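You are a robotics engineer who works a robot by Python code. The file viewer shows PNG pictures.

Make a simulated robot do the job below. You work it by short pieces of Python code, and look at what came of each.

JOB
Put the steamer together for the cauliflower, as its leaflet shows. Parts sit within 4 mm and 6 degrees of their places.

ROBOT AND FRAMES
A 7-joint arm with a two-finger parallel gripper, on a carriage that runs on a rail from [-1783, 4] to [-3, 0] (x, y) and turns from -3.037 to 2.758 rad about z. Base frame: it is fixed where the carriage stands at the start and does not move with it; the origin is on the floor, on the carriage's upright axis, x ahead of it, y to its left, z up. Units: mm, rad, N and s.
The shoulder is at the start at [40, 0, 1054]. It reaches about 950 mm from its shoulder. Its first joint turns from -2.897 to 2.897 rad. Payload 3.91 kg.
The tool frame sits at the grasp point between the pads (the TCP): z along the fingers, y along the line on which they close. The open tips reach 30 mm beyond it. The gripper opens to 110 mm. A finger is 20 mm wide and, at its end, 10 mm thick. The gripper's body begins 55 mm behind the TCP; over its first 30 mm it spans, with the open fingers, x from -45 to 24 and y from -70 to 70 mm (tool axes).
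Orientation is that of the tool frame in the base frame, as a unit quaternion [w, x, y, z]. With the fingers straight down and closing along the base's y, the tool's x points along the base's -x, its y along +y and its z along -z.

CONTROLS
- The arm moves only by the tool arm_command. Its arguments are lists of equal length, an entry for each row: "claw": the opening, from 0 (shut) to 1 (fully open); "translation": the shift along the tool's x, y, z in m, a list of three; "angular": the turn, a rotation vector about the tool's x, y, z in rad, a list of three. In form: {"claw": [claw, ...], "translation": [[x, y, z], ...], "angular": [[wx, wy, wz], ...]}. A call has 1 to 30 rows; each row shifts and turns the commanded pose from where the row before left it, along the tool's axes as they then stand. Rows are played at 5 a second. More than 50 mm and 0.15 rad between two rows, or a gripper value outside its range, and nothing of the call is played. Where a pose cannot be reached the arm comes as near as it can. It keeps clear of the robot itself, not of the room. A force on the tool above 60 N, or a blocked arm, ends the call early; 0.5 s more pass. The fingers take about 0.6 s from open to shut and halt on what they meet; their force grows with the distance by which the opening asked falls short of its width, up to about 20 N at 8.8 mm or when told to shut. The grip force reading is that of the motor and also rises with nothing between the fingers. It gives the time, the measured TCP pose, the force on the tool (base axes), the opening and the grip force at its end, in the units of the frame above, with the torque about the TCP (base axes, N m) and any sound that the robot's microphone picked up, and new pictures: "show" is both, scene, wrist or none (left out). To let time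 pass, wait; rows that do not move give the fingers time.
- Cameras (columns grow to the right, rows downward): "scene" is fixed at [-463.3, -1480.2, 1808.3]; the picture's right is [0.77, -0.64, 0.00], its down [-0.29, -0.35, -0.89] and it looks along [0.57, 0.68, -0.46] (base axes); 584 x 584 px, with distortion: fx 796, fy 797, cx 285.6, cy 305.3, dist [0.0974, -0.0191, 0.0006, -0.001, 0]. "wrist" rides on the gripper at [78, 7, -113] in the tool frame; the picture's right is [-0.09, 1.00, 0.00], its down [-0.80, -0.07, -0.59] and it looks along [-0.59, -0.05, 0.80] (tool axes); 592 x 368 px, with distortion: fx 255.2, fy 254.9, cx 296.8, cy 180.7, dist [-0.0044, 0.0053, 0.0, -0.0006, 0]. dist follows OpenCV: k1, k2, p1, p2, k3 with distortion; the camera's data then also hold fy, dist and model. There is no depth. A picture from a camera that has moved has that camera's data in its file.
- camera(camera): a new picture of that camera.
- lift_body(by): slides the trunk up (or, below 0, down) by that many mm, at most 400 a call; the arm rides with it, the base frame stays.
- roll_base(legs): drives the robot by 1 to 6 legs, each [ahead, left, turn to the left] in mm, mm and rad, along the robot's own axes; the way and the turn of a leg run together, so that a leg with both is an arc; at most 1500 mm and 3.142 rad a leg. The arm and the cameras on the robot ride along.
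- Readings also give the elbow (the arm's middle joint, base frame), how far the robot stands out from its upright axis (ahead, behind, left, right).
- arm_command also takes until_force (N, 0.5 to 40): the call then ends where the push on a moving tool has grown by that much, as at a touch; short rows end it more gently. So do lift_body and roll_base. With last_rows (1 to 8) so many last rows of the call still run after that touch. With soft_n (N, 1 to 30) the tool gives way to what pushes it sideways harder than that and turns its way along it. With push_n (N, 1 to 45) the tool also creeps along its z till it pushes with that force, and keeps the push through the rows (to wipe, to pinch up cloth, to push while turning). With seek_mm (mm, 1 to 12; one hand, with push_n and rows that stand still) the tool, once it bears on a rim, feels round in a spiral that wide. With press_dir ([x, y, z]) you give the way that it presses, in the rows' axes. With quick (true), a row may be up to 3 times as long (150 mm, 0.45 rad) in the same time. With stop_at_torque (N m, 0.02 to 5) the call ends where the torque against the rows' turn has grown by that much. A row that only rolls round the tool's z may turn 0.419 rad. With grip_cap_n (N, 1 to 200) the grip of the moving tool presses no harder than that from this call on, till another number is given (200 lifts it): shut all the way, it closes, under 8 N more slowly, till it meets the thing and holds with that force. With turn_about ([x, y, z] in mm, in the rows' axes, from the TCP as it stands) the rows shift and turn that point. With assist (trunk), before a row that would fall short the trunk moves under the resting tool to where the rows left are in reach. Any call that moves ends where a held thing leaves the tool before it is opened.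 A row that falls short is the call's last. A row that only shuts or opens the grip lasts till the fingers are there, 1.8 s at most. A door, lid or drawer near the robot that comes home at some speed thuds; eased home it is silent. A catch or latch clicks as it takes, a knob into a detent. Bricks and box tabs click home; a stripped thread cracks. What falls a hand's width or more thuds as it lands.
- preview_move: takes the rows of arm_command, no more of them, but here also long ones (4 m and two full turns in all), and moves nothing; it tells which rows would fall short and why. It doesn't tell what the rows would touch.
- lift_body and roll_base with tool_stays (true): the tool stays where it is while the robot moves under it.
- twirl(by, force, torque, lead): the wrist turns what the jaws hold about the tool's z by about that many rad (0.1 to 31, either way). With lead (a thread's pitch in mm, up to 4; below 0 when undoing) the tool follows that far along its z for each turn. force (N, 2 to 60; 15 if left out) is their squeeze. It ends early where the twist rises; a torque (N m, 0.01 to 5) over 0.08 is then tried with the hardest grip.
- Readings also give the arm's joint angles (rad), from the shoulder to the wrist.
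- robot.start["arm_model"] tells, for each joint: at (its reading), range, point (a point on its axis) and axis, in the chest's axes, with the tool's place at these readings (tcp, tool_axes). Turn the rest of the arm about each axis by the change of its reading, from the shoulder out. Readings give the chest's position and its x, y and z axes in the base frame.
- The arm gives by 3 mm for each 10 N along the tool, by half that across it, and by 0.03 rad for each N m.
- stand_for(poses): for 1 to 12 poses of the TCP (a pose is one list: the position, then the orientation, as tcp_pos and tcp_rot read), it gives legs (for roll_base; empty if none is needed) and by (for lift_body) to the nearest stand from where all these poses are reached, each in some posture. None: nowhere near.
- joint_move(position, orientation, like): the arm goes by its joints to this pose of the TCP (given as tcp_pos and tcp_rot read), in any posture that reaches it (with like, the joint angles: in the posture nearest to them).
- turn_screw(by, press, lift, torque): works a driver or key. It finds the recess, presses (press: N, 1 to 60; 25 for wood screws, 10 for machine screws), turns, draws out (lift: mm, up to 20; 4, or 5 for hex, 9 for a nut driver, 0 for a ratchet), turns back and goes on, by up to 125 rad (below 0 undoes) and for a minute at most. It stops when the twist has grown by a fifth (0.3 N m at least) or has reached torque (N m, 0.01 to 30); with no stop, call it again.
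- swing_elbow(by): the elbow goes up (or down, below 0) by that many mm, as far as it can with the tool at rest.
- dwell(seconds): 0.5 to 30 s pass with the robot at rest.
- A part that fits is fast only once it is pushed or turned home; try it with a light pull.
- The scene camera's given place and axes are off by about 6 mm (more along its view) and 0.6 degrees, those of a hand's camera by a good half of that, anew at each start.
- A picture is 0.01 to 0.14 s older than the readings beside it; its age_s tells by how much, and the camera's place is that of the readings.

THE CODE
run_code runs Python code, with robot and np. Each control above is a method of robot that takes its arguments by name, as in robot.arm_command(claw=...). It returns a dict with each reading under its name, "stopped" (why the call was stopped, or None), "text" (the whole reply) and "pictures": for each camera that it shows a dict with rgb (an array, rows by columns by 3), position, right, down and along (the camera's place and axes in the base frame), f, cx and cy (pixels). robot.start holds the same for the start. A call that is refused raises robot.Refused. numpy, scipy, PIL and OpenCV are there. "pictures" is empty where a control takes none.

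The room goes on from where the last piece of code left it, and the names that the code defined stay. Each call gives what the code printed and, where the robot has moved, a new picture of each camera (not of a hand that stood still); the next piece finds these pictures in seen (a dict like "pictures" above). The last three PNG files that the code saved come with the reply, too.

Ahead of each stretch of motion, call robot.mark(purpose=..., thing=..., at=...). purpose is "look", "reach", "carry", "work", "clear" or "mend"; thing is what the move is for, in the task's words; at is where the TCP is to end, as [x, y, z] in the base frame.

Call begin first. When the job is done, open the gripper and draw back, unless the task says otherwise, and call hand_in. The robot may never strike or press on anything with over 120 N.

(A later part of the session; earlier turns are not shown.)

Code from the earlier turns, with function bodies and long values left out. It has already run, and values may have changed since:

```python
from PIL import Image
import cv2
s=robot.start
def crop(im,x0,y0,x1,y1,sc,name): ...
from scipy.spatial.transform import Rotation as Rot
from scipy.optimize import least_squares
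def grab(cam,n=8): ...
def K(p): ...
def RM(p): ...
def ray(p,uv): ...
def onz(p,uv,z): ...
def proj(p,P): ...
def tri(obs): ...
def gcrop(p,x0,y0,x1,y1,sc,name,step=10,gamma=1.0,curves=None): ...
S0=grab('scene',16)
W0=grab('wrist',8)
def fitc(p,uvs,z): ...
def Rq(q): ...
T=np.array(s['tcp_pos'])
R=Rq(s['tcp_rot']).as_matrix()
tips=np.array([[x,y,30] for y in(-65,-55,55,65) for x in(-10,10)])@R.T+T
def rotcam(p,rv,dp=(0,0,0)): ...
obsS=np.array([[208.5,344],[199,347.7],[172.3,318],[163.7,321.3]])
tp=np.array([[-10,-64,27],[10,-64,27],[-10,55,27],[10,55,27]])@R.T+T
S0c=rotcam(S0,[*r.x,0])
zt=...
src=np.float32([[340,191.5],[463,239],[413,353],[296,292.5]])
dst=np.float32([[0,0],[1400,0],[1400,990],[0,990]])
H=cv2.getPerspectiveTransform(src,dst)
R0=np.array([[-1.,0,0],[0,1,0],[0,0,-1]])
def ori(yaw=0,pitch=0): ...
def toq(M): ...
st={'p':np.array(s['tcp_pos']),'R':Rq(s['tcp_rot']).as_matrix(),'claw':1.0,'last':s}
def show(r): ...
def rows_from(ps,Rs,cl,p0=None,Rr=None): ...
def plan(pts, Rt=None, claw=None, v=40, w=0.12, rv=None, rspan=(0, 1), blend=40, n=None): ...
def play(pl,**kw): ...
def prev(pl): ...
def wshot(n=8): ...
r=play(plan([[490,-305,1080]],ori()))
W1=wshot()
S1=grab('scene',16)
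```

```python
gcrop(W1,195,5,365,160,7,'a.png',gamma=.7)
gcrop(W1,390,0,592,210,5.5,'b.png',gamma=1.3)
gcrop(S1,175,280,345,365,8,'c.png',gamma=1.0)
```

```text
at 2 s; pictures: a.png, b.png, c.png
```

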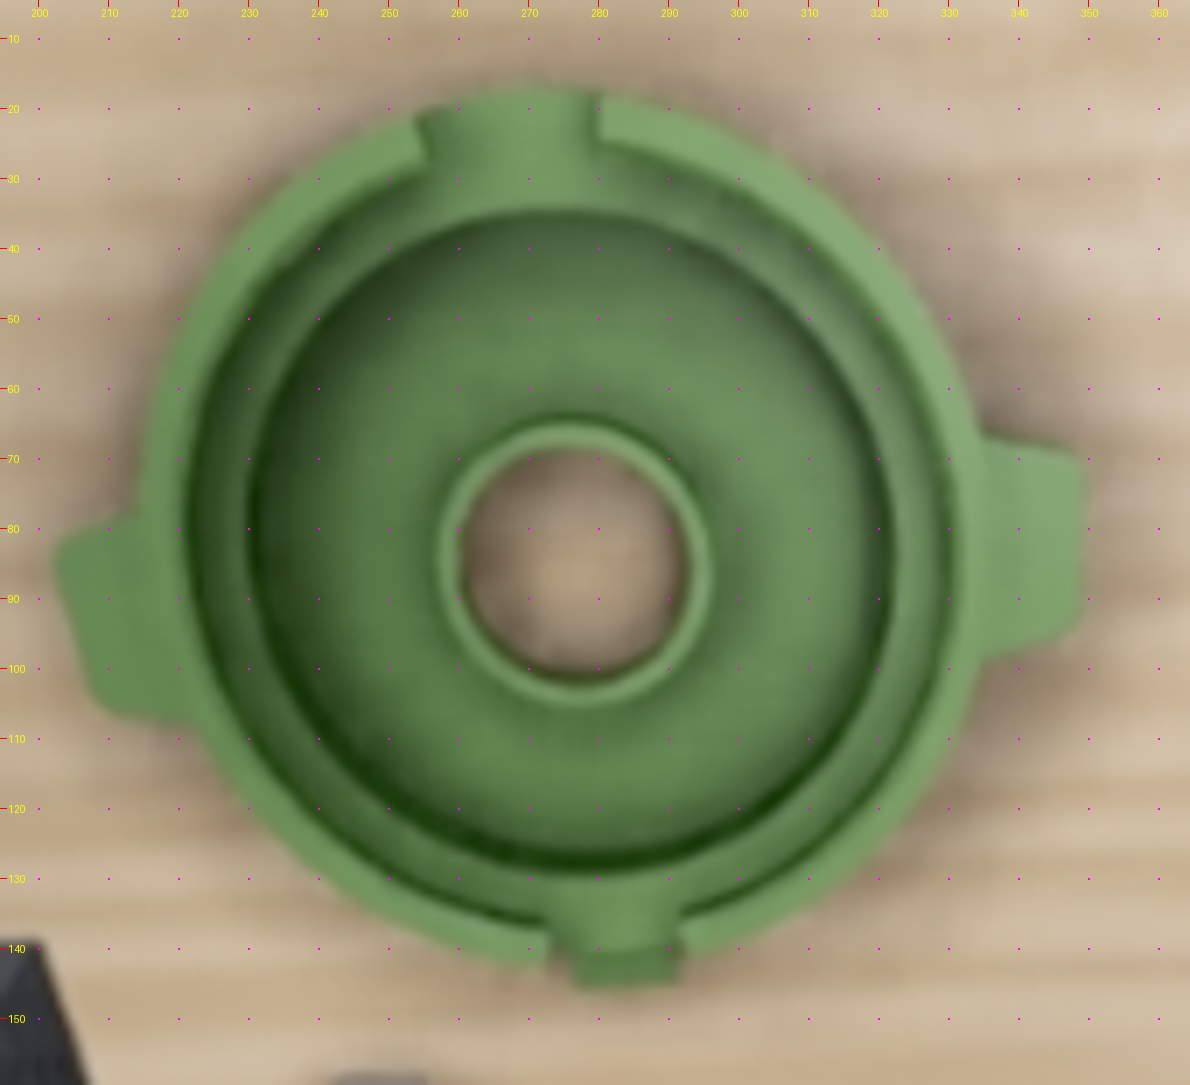

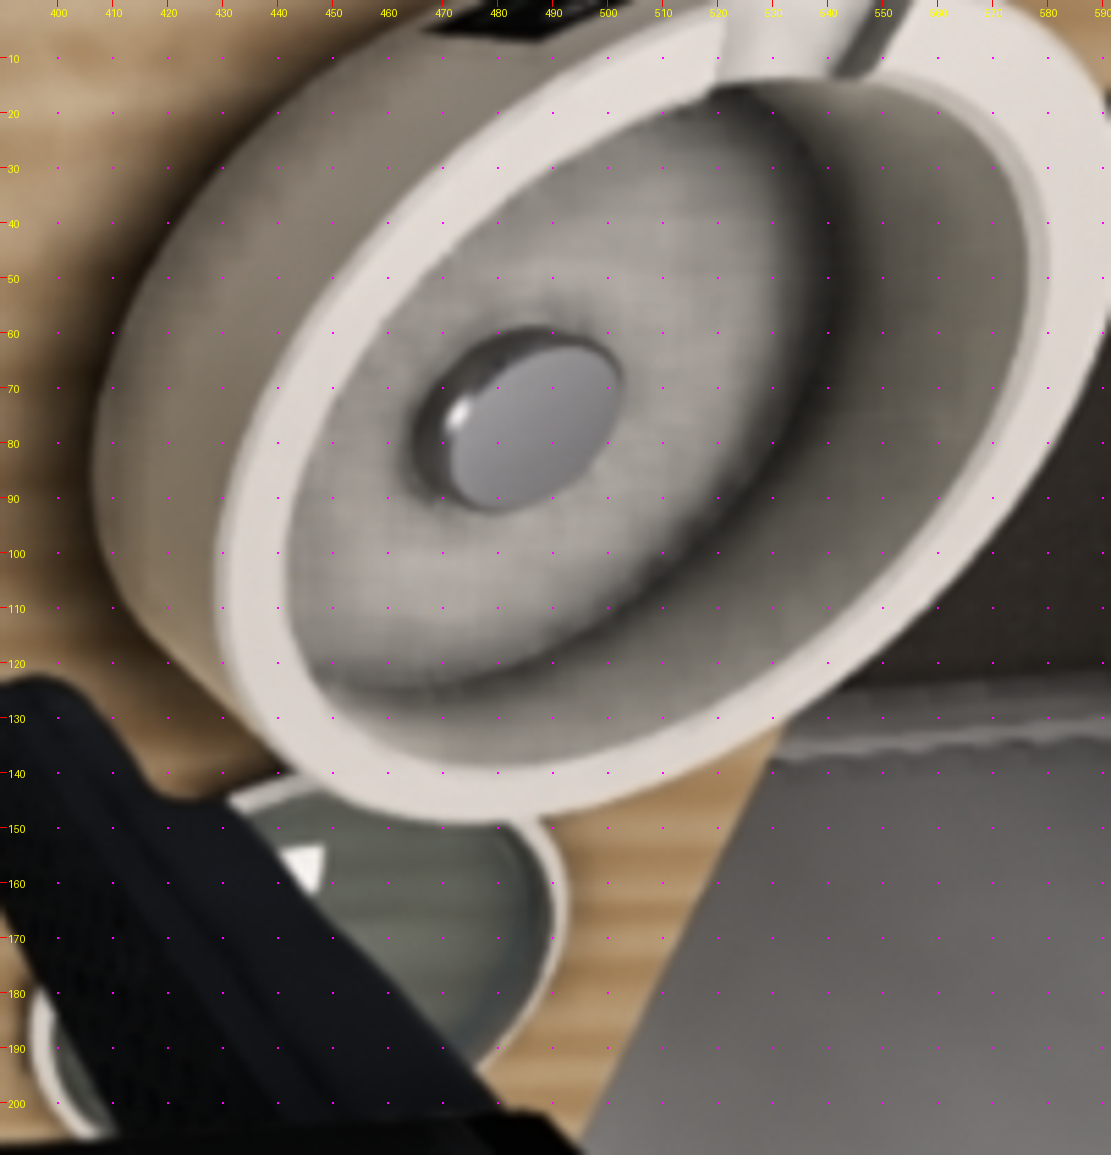

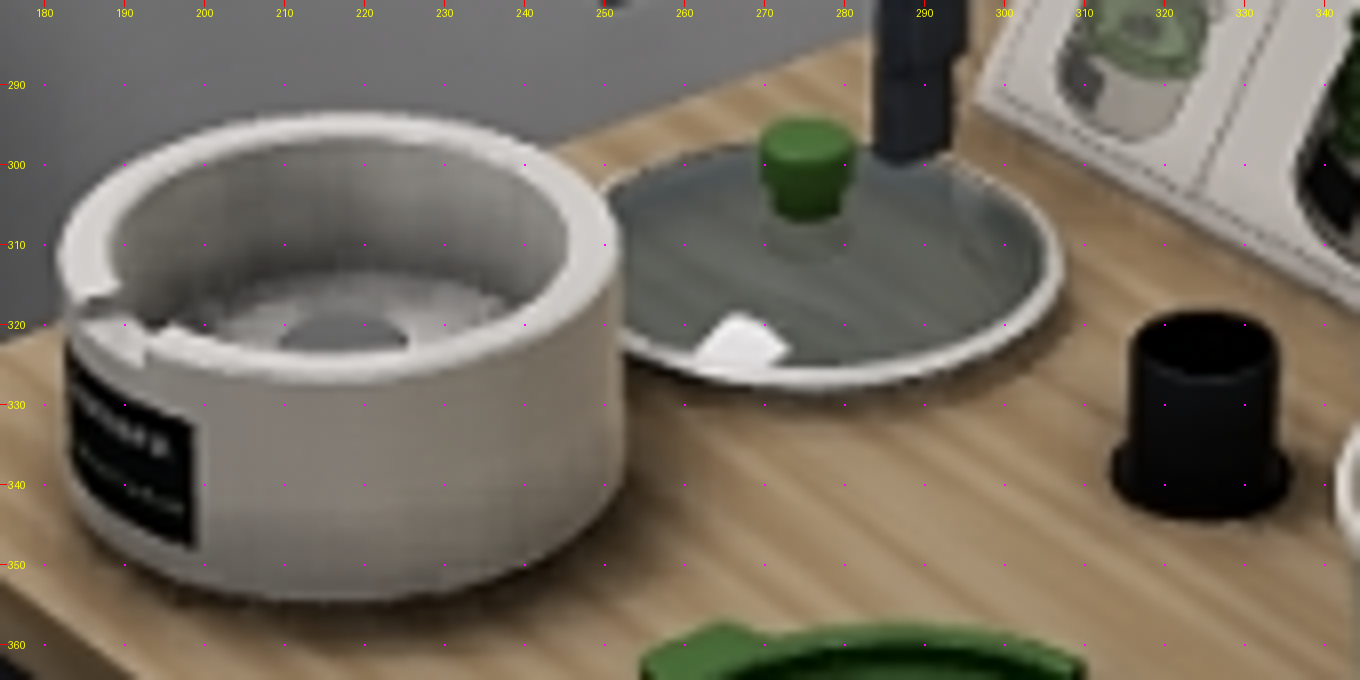

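```python
print('tray hub',tri([(S0c,(287.3,383.2)),(W0,(331.5,207)),(W1,(276.5,85.6))]))
print('tray hub w',tri([(W0,(331.5,207)),(W1,(276.5,85.6))]))
print('boss',tri([(S0c,(217.3,322.2)),(W1,(486.7,77.7))]))
print('tube flange',tri([(S0c,(324.7,338.6)),(W1,(347.3,190.5))]))
print('basket lug',tri([(S0c,(349.2,376)),(W1,(248.5,164.3))]))
```

```text
tray hub (array([ 516.593, -334.904,  813.918]), [array([-0.5,  0.1]), array([-0.5,  0.1]), array([0.4, 0.5])])
tray hub w (array([ 515.034, -334.573,  815.808]), [array([-0.3,  0.1]), array([ 0.4, -0.2])])
boss (array([518.637, -67.092, 856.719]), [array([-0.4, -0.1]), array([-0.8,  0.5])])
tube flange (array([ 732.882, -226.162,  799.795]), [array([-0.4,  0.3]), array([-0.1,  0.6])])
basket lug (array([ 645.792, -403.112,  813.239]), [array([-0.1,  0.1]), array([-0. ,  0.2])])
at 2 s; pictures: none, as the robot has not moved
```

```python
robot.mark(purpose='reach',thing='black tube of the steamer',at=[732,-227,848])
r=play(plan([[700,-236,985]],ori(),claw=0.64))
W2=wshot(); S2=grab('scene',16)
gcrop(W2,0,0,592,240,2.5,'a.png',20)
```

```text
t 4.2 pos [699.4, -236.5, 984.3] ypr [0.    0.115 0.   ] F [0.4, -0.3, -0.5] M [-0.02, 0.01, -0.02] gap 70.0 gf 0.1 stop None
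  q [0.307, 1.011, -0.099, 0.763, 0.086, 1.374, -0.377] {"joints allow a turn about the tool's z of": [3.665, -2.793]}
at 4 s; pictures: scene, wrist, a.png
```

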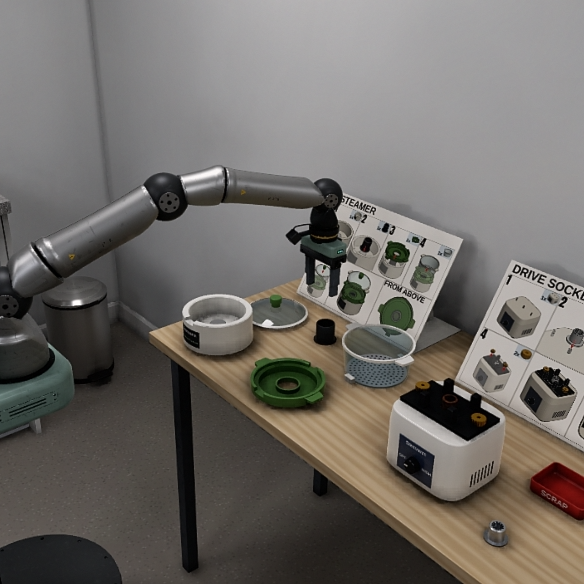

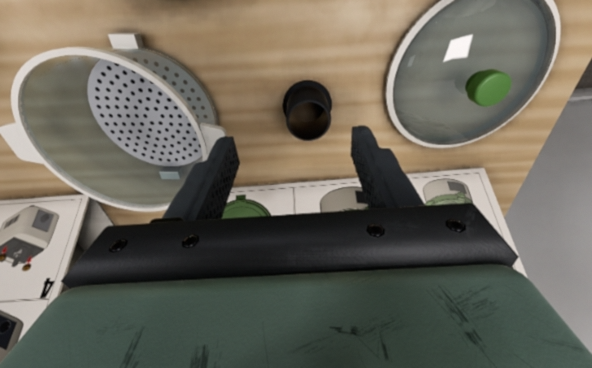

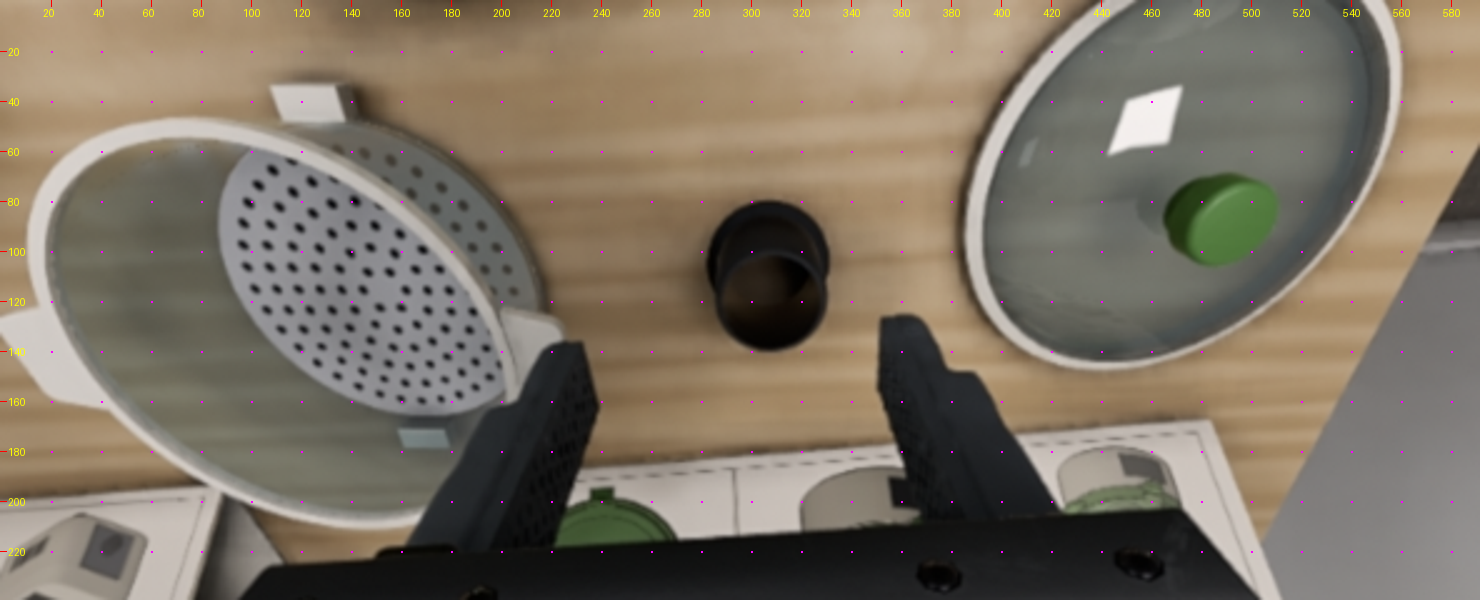

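```python
gcrop(W2,210,70,385,175,7,'a.png',gamma=.5)
gcrop(W2,0,20,240,220,5.5,'b.png',gamma=1.0)
gcrop(W2,375,0,575,190,6,'c.png',gamma=1.0)
```

```text
at 4 s; pictures: a.png, b.png, c.png
```

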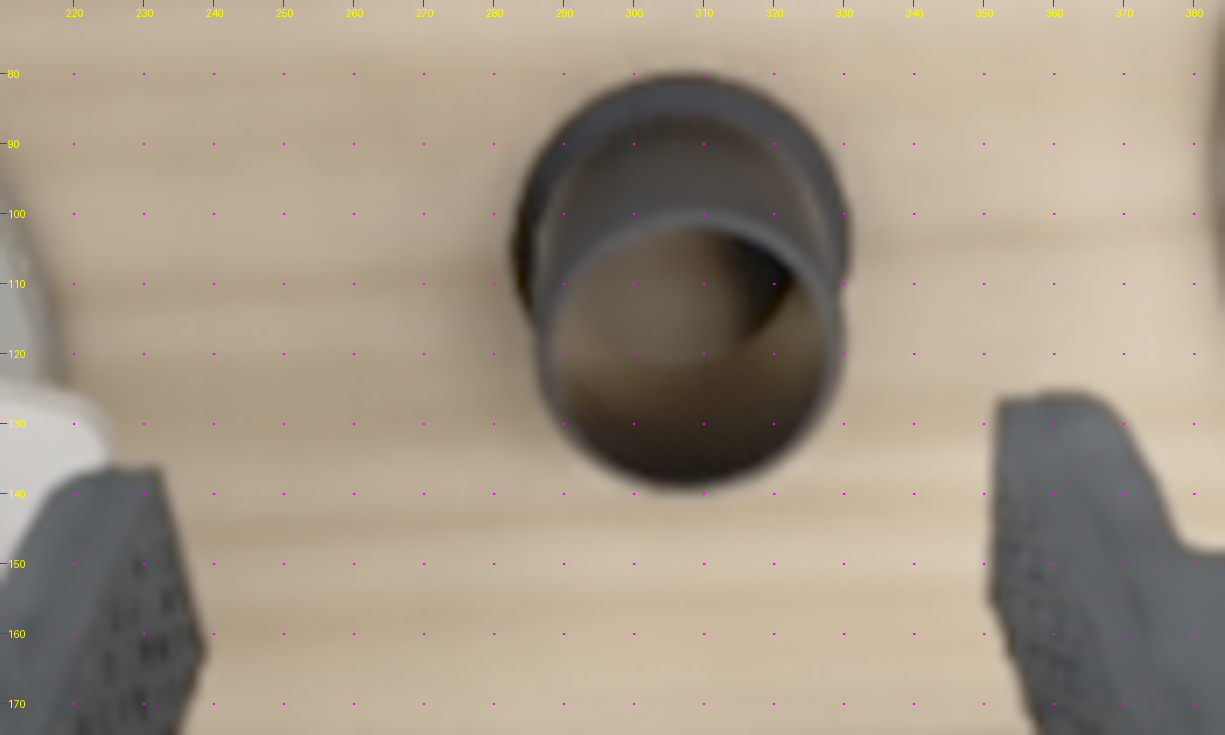

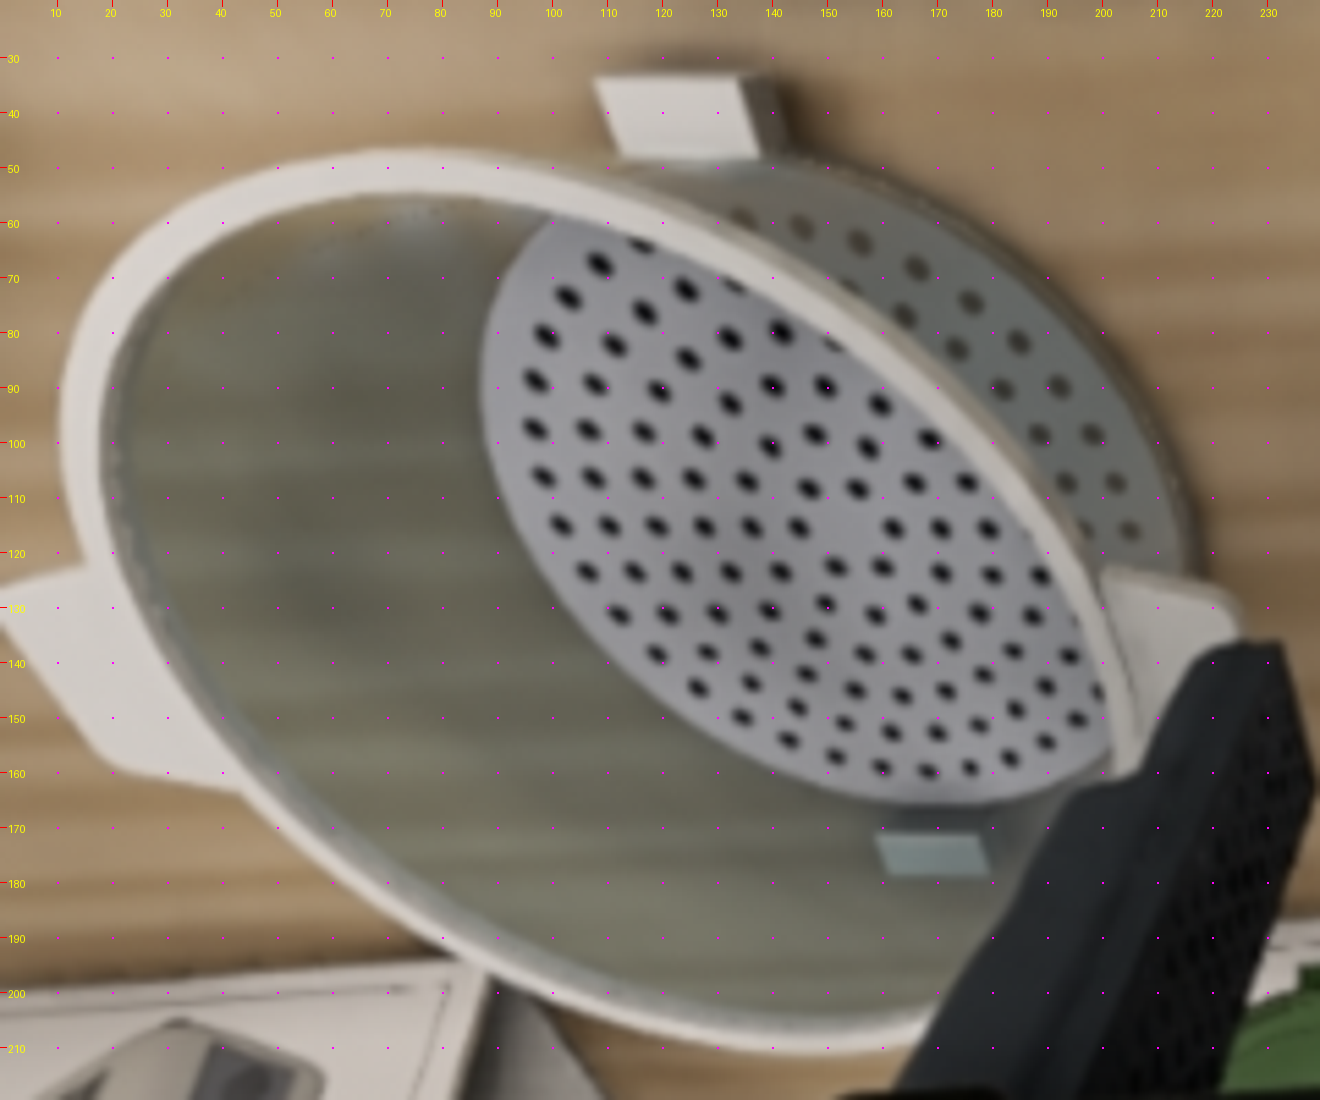

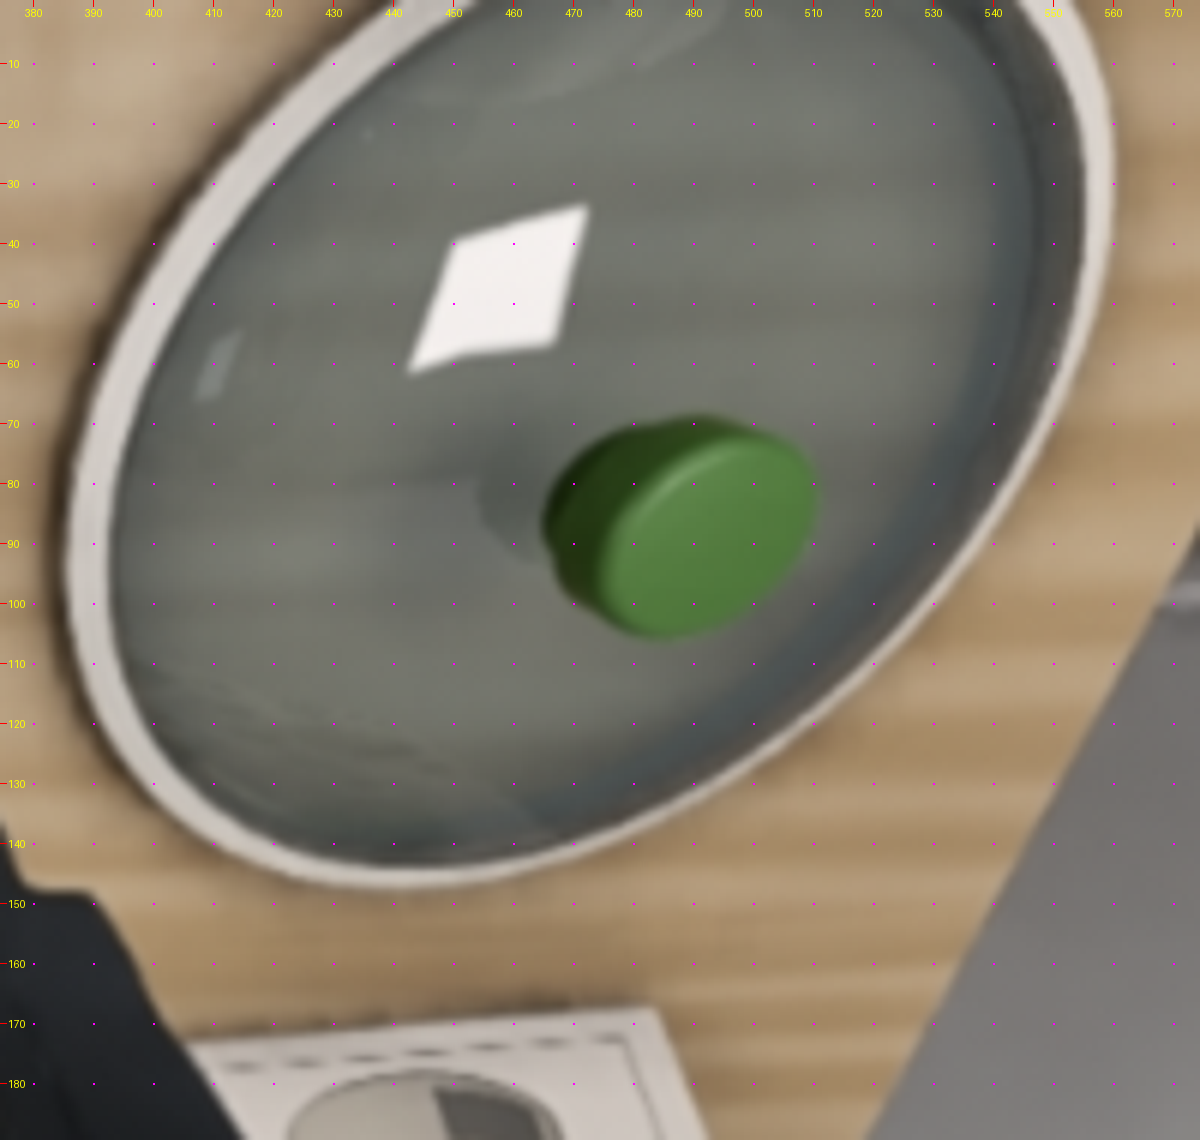

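```python
gcrop(S1,235,240,315,310,13,'a.png',gamma=.6)
gcrop(S2,290,240,370,310,13,'b.png',gamma=.6)
gcrop(W1,170,110,420,225,5.5,'c.png',gamma=.6)
```

```text
at 4 s; pictures: a.png, b.png, c.png
```

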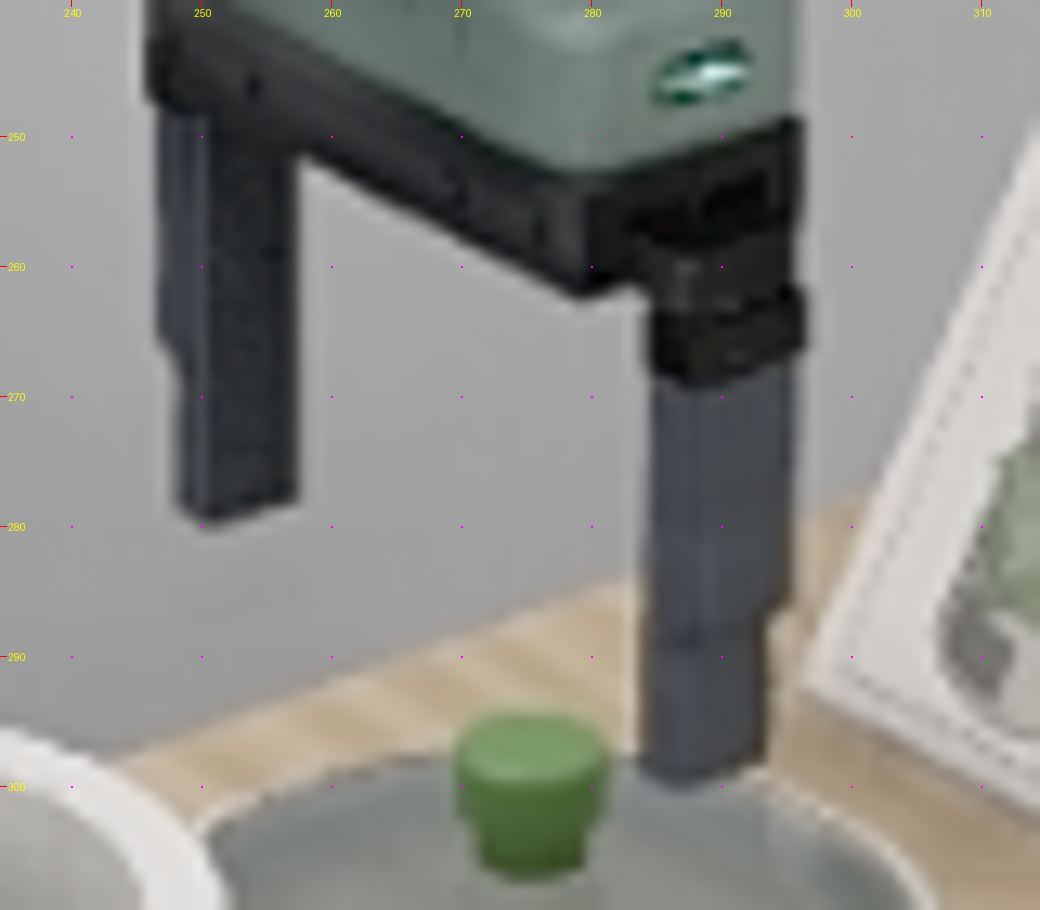

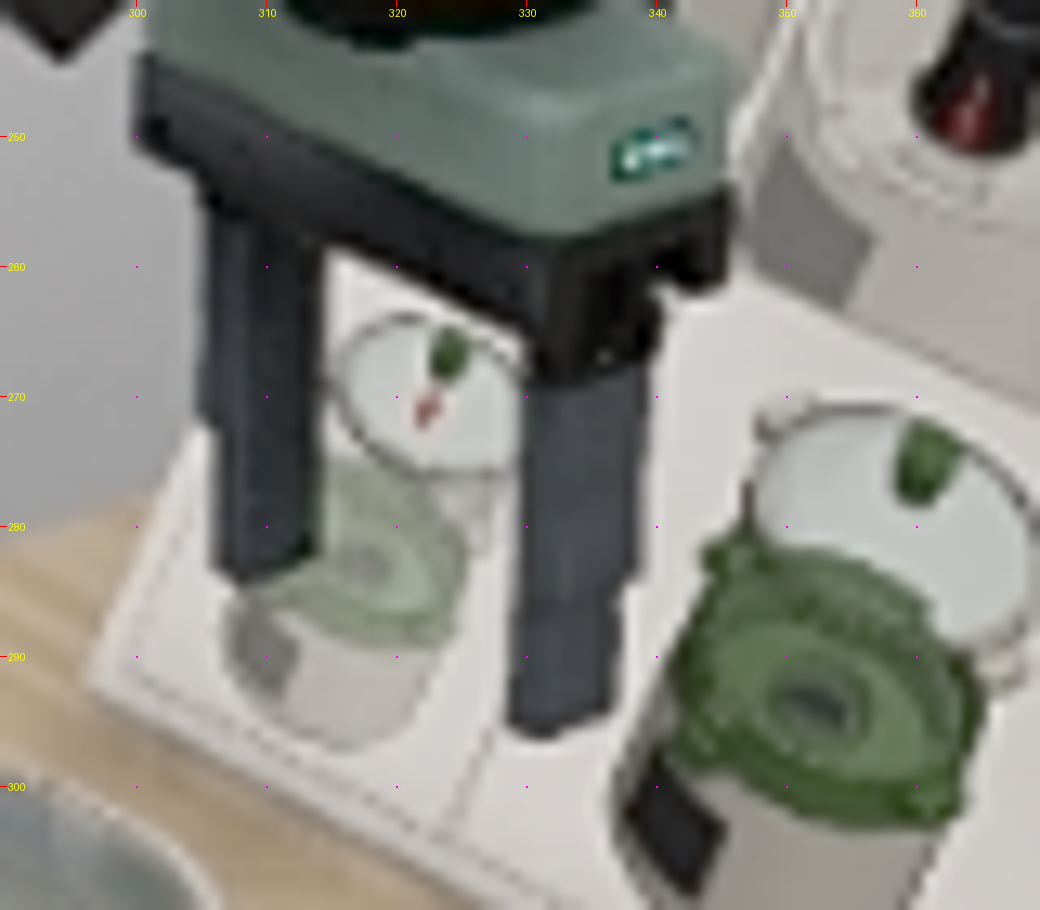

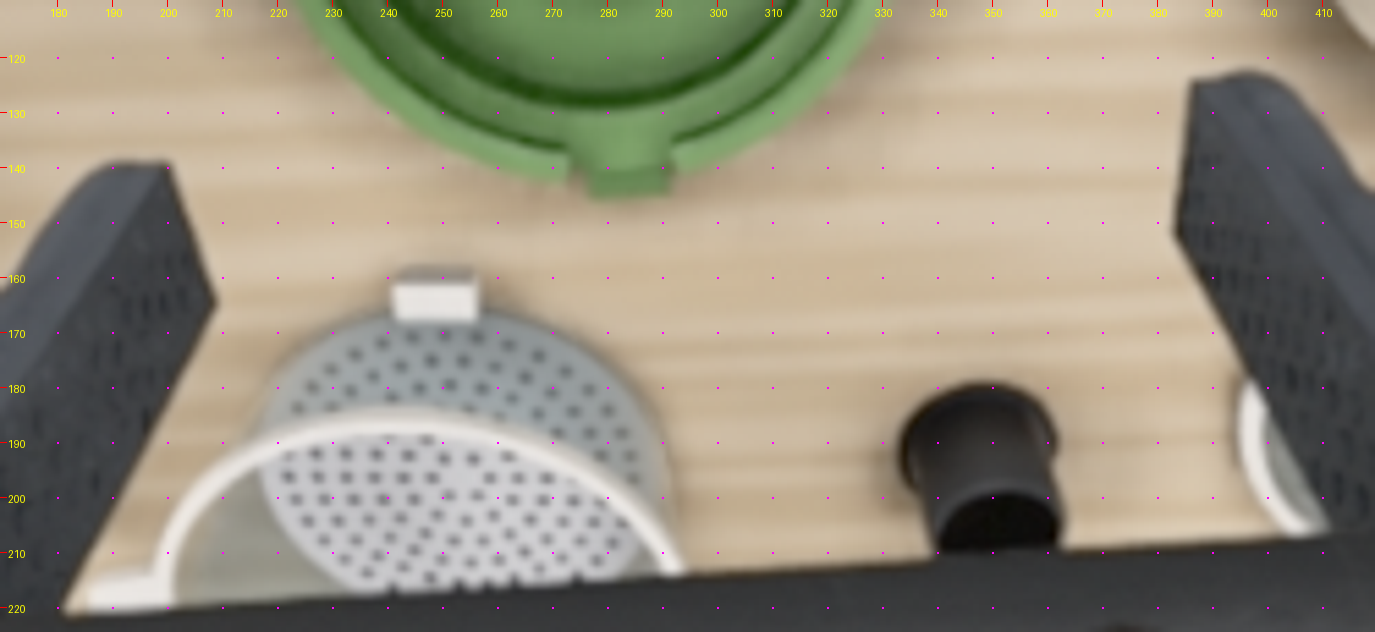

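```python
from scipy.ndimage import map_coordinates, gaussian_filter1d
S0['T']=W0['T'];S0['R']=W0['R'];S1['T']=W1['T'];S1['R']=W1['R'];S2['T']=W2['T'];S2['R']=W2['R']
IM=dict(S0=S0,S1=S1,S2=S2,W0=W0,W1=W1,W2=W2)
PT={'bfloor':[('W1',(253,196.3)),('W2',(153.3,115.4))],
 'lugL':[('W1',(240.6,161)),('W2',(107.3,33.5)),('S0',(350.3,379.5))],
 'lugR':[('W1',(256.3,161)),('W2',(133.5,33.3)),('S0',(344,374.3))],
 'leaf':[('W2',(483.7,167)),('S0',(296,292.3))],
 'corner':[('W0',(556.5,142.3)),('S0',(148.3,331.7))],
 'knob':[('W2',(492.5,89.5)),('S0',(275.3,297))],
 'tnotchR':[('W1',(280.3,17.7)),('W0',(340.5,180)),('S0',(253,387))],
 'tnotchBR':[('W1',(291.7,136.5)),('S0',(308.3,363.6))],
}
CI={ # name: init, {img:[edge pts]}
 'tubetop':[[732,-227,848,22],{'W2':[(308,99),(330.2,119),(307.5,139.7),(285.5,120)],'S0':[(325,318.4),(315.8,322.5),(334.3,322.7)],'W1':[(351,197),(363.3,206),(338.5,207)]}],
 'hubin':[[516,-335,815,23],{'W1':[(276,68.4),(293,85),(277.5,102.3),(260.3,85)],'S0':[(287.3,377.2),(277,383),(297.6,383),(287.3,388.7)],'W0':[(331.5,199.3),(320,208),(342.5,206.5)]}],
 'hubout':[[516,-335,815,27],{'W1':[(276,64.8),(296.2,85),(277.5,105.4),(256.8,85)],'S0':[(287.3,375.8),(275,383),(299.6,383),(287.3,390)],'W0':[(331.5,197),(317.8,208),(344.7,206.5)]}],
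 'well':[[516,-335,817,66],{'W1':[(274,34.5),(322.3,83),(278,129.4),(229.6,80)],'S0':[(287.3,365.2),(258,382),(316.4,382)]}],
 'rimin':[[516,-335,825,77],{'W1':[(220.5,79),(331.3,84),(250,129),(310,127.5),(240,38)],'S0':[(287.3,360.3),(253.3,377),(321.5,378),(287.3,397)]}],
 'boss':[[518,-67,857,19],{'W1':[(492,62.3),(502.7,71),(479.5,92.7),(471.2,84)],'S1':[(217.3,318.5),(209,322.2),(225.4,322.2)]}],
 'basein':[[518,-67,885,72],{'W1':[(441.5,107),(480,139),(576.5,47),(470,45.5),(550,101)],'S1':[(217,296.5),(188.3,310.3),(245.3,309.5),(217,323.7)]}],
 'bskin':[[725,-408,885,80],{'W2':[(75,54.5),(17.5,100),(150,80.5),(190,121),(202,155)],'S0':[(344,340),(412.5,345),(380,359.3),(376,325.3)],'W1':[(242,188.5),(201,215),(280,204.5)]}],
 'bskout':[[725,-408,883,85],{'W2':[(75,46.3),(10.3,98),(148,211),(83,196)],'S0':[(341.3,340),(415.3,345)],'W1':[(197,213),(294,213)]}],
 'lid':[[725,-50,805,82],{'W2':[(385.3,92),(442,147.3),(560,30),(520,114.5),(420,19)],'S1':[(307.5,312),(277,327.7),(277,296.7)],'W1':[(493,165),(394.7,188)]}],
}
TIP=[('W1',-1,1,110.1,(200.3,138.7)),('W1',-1,-1,110.1,(209,164.5)),('W1',1,1,110.1,(385.8,123.7)),('W1',1,-1,110.1,(382.8,152)),
 ('W2',-1,1,70,(232.4,136.2)),('W2',-1,-1,70,(239.2,162.5)),('W2',1,1,70,(352,126.5)),('W2',1,-1,70,(350.5,155)),
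 ('S0',1,1,110.1,(163.7,321.3)),('S0',1,-1,110.1,(172.3,318)),('S1',1,1,110.1,(250.5,280.3)),('S1',1,-1,110.1,(257.5,278.2)),('S2',1,1,70,(308,284.5)),('S2',1,-1,70,(314.3,282.5)),
 ('S0',-1,1,126,(199,347.7)),('S0',-1,-1,126,(208.5,344)),('S1',-1,1,126,(286.5,300.7)),('S1',-1,-1,126,(293.5,298.3)),('S2',-1,1,86,(330.7,296.6)),('S2',-1,-1,86,(336.8,294.5))]
cal={'S':np.array([.011,-.008,0,0,0,0.]),'W':np.zeros(6),'tip':np.array([29.5,10,1.])}
PV={}
def cam(n,c=None):
    c=c or cal; e=c[n[0]]; return rotcam(IM[n],e[:3],e[3:])
def circ(c,a=None):
    a=np.linspace(0,2*np.pi,90,endpoint=False) if a is None else np.asarray(a)
    return np.c_[c[0]+c[3]*np.cos(a),c[1]+c[3]*np.sin(a),np.full(len(a),c[2])]
def cres(p,c,uv):
    uv=np.array(uv,float).reshape(-1,2)
    P=onz(p,uv,c[2]).reshape(-1,3); a=np.arctan2(P[:,1]-c[1],P[:,0]-c[0])
    q=proj(p,circ(c,a)); t=proj(p,circ(c,a+1e-3))-q; t/=np.linalg.norm(t,axis=1,keepdims=True)
    return (uv-q)[:,0]*t[:,1]-(uv-q)[:,1]*t[:,0]
COAX=[('hubin','hubout'),('hubin','well'),('hubin','rimin'),('boss','basein'),('bskin','bskout')]
def ba(verbose=True):
    pn=list(PT);cn=list(CI)
    for k in pn:
        if k not in PV: PV[k]=tri([(cam(n),uv) for n,uv in PT[k]])[0]
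    x0=np.concatenate([cal['S'],cal['W'],cal['tip']]+[PV[k] for k in pn]+[CI[k][0] for k in cn])
    def unp(x):
        c={'S':x[:6],'W':x[6:12],'tip':x[12:15]};o=15
        P={k:x[o+3*i:o+3*i+3] for i,k in enumerate(pn)};o+=3*len(pn)
        return c,P,{k:x[o+4*i:o+4*i+4] for i,k in enumerate(cn)}
    def f(x,rep=False):
        c,P,C=unp(x);cm={n:cam(n,c) for n in IM};out=[]
        def add(nm,v,sg):
            out.append(np.ravel(v)/sg)
            if rep and np.sqrt(np.mean(np.square(v)))>.6: print('   res',nm,np.round(np.ravel(v)[:8],1))
        out+= [c['S']/[.01,.01,.01,5,5,9],c['W']/[.006,.006,.006,2.5,2.5,4],(c['tip']-[29.5,10,1])/[1,.5,1]]
        for n,sy,sx,g,uv in TIP:
            X=IM[n]['R']@np.array([sx*c['tip'][1],sy*(g/2+c['tip'][2]),c['tip'][0]])+IM[n]['T']
            add('tip'+n,proj(cm[n],X)[0]-uv,.5)
        for k in pn:
            for n,uv in PT[k]: add(k+n,proj(cm[n],P[k])[0]-uv,.5)
        for k in cn:
            for n,uv in CI[k][1].items(): add(k+n,cres(cm[n],C[k],uv),.4*max(1,np.sqrt(len(uv)/8)))
        for a,b in COAX: out.append((C[a][:2]-C[b][:2])/.2)
        if 'bfloor' in P: out.append((P['bfloor'][:2]-C['bskin'][:2])/.3)
        return np.concatenate(out)
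    r=least_squares(f,x0,x_scale='jac',loss='soft_l1',f_scale=2)
    c,P,C=unp(r.x);cal.update(c);PV.update(P)
    sd=unp(np.sqrt(np.diag(np.linalg.pinv(r.jac.T@r.jac))))
    for k in cn: CI[k][0]=C[k]
    if verbose:
        f(r.x,True);print(c,sd[0])
        for k in pn: print(k,P[k].round(1),sd[1][k].round(1))
        for k in cn: print(k,C[k].round(1),sd[2][k].round(1))
ba()
```

```text
res tipW1 [-0.8  1. ]
   res tipW1 [-0.3  1.4]
   res tipW1 [-1.3  0.6]
   res tipW1 [-1.7  0.4]
   res tipW2 [ 0.5 -0.8]
   res tipW2 [ 1.  -0.8]
   res tipW2 [ 1.2 -1.3]
   res tipS0 [ 0.9 -0.5]
   res baseinW1 [ 0.1 -0.1 -0.5 -0.2  1.5]
   res bskinW1 [0.1 0.3 2.8]
   res bskoutW2 [-0.2  0.6  0.1 -2.4]
   res lidW2 [-0.5  1.1  0.3 -1.8  0.2]
{'S': array([ 0.013, -0.003,  0.012,  5.314, -2.011,  7.499]), 'W': array([-0.005, -0.002, -0.   ,  0.951,  1.888,  1.864]), 'tip': array([29.592,  9.642,  1.312])} {'S': array([0.002, 0.001, 0.002, 2.604, 3.008, 2.988]), 'W': array([0.002, 0.002, 0.002, 0.404, 0.662, 1.104]), 'tip': array([0.953, 0.155, 0.27 ])}
bfloor [ 725.  -408.4  804.4] [0.6 0.6 1.7]
lugL [ 638.1 -412.6  813.2] [0.7 0.8 1.5]
lugR [ 640.2 -387.   813.7] [0.7 0.8 1.5]
leaf [836.1  10.7 803.8] [3.3 3.7 4.3]
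corner [401.4  73.6 805.4] [4.9 8.3 7. ]
knob [710.9 -52.3 854.8] [1.2 2.1 2.9]
tnotchR [ 433.9 -316.6  829.4] [0.7 0.7 1.6]
tnotchBR [ 591.5 -319.1  828.4] [1.2 0.9 1.9]
tubetop [ 729.  -225.7  847.9   22.5] [0.7 0.4 1.6 0.2]
hubin [ 516.9 -333.3  814.1   23.6] [0.6 0.6 1.3 0.2]
hubout [ 516.9 -333.3  814.    28.4] [0.6 0.6 1.3 0.2]
well [ 516.9 -333.4  819.4   65.4] [0.6 0.6 1.5 0.3]
rimin [ 517.  -333.2  827.    76. ] [0.6 0.6 1.4 0.3]
boss [520.5 -60.9 850.7  18.6] [0.9 1.4 2.1 0.3]
basein [520.4 -60.8 884.2  69.8] [0.9 1.4 1.9 0.4]
bskin [ 725.  -408.3  880.2   78.8] [0.5 0.5 1.3 0.3]
bskout [ 725.1 -408.3  880.    84.6] [0.6 0.5 1.4 0.3]
lid [712.1 -52.5 811.1  85.1] [0.9 1.2 1.9 0.5]
at 4 s; pictures: none, as the robot has not moved
```

```python
for n in('W0','W1','W2'):
    p=IM[n]; print(n,p['position'],p['T'],p['R'].T@(p['position']-p['T']),Rot.from_matrix(RM(p)@p['R']).as_rotvec()*1000)
print(robot.camera(camera='wrist')['text'])
cv=[circ(CI[k][0]) for k in CI]
gcrop(cam('W2'),0,0,592,230,2.6,'a.png',50,curves=cv)
gcrop(cam('W1'),180,0,592,230,3.6,'b.png',50,curves=cv)
gcrop(cam('S2'),170,280,430,420,5.5,'c.png',50,curves=cv)
```

```text
W0 [ 144.2 -375.9 1216.8] [ 223.8 -384.4 1104.2] [  79.6    8.5 -112.6] [  482.025   525.327 -1594.129]
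W1 [ 411.4 -296.8 1191.6] [ 490.4 -305.6 1078.4] [  79.226    8.8   -113.042] [  481.749   526.165 -1598.953]
W2 [ 621.5 -228.9 1097. ] [ 699.4 -236.5  984.3] [  78.125    7.6   -112.544] [  481.271   526.624 -1597.025]
taken
at 4 s; pictures: a.png, b.png, c.png
```

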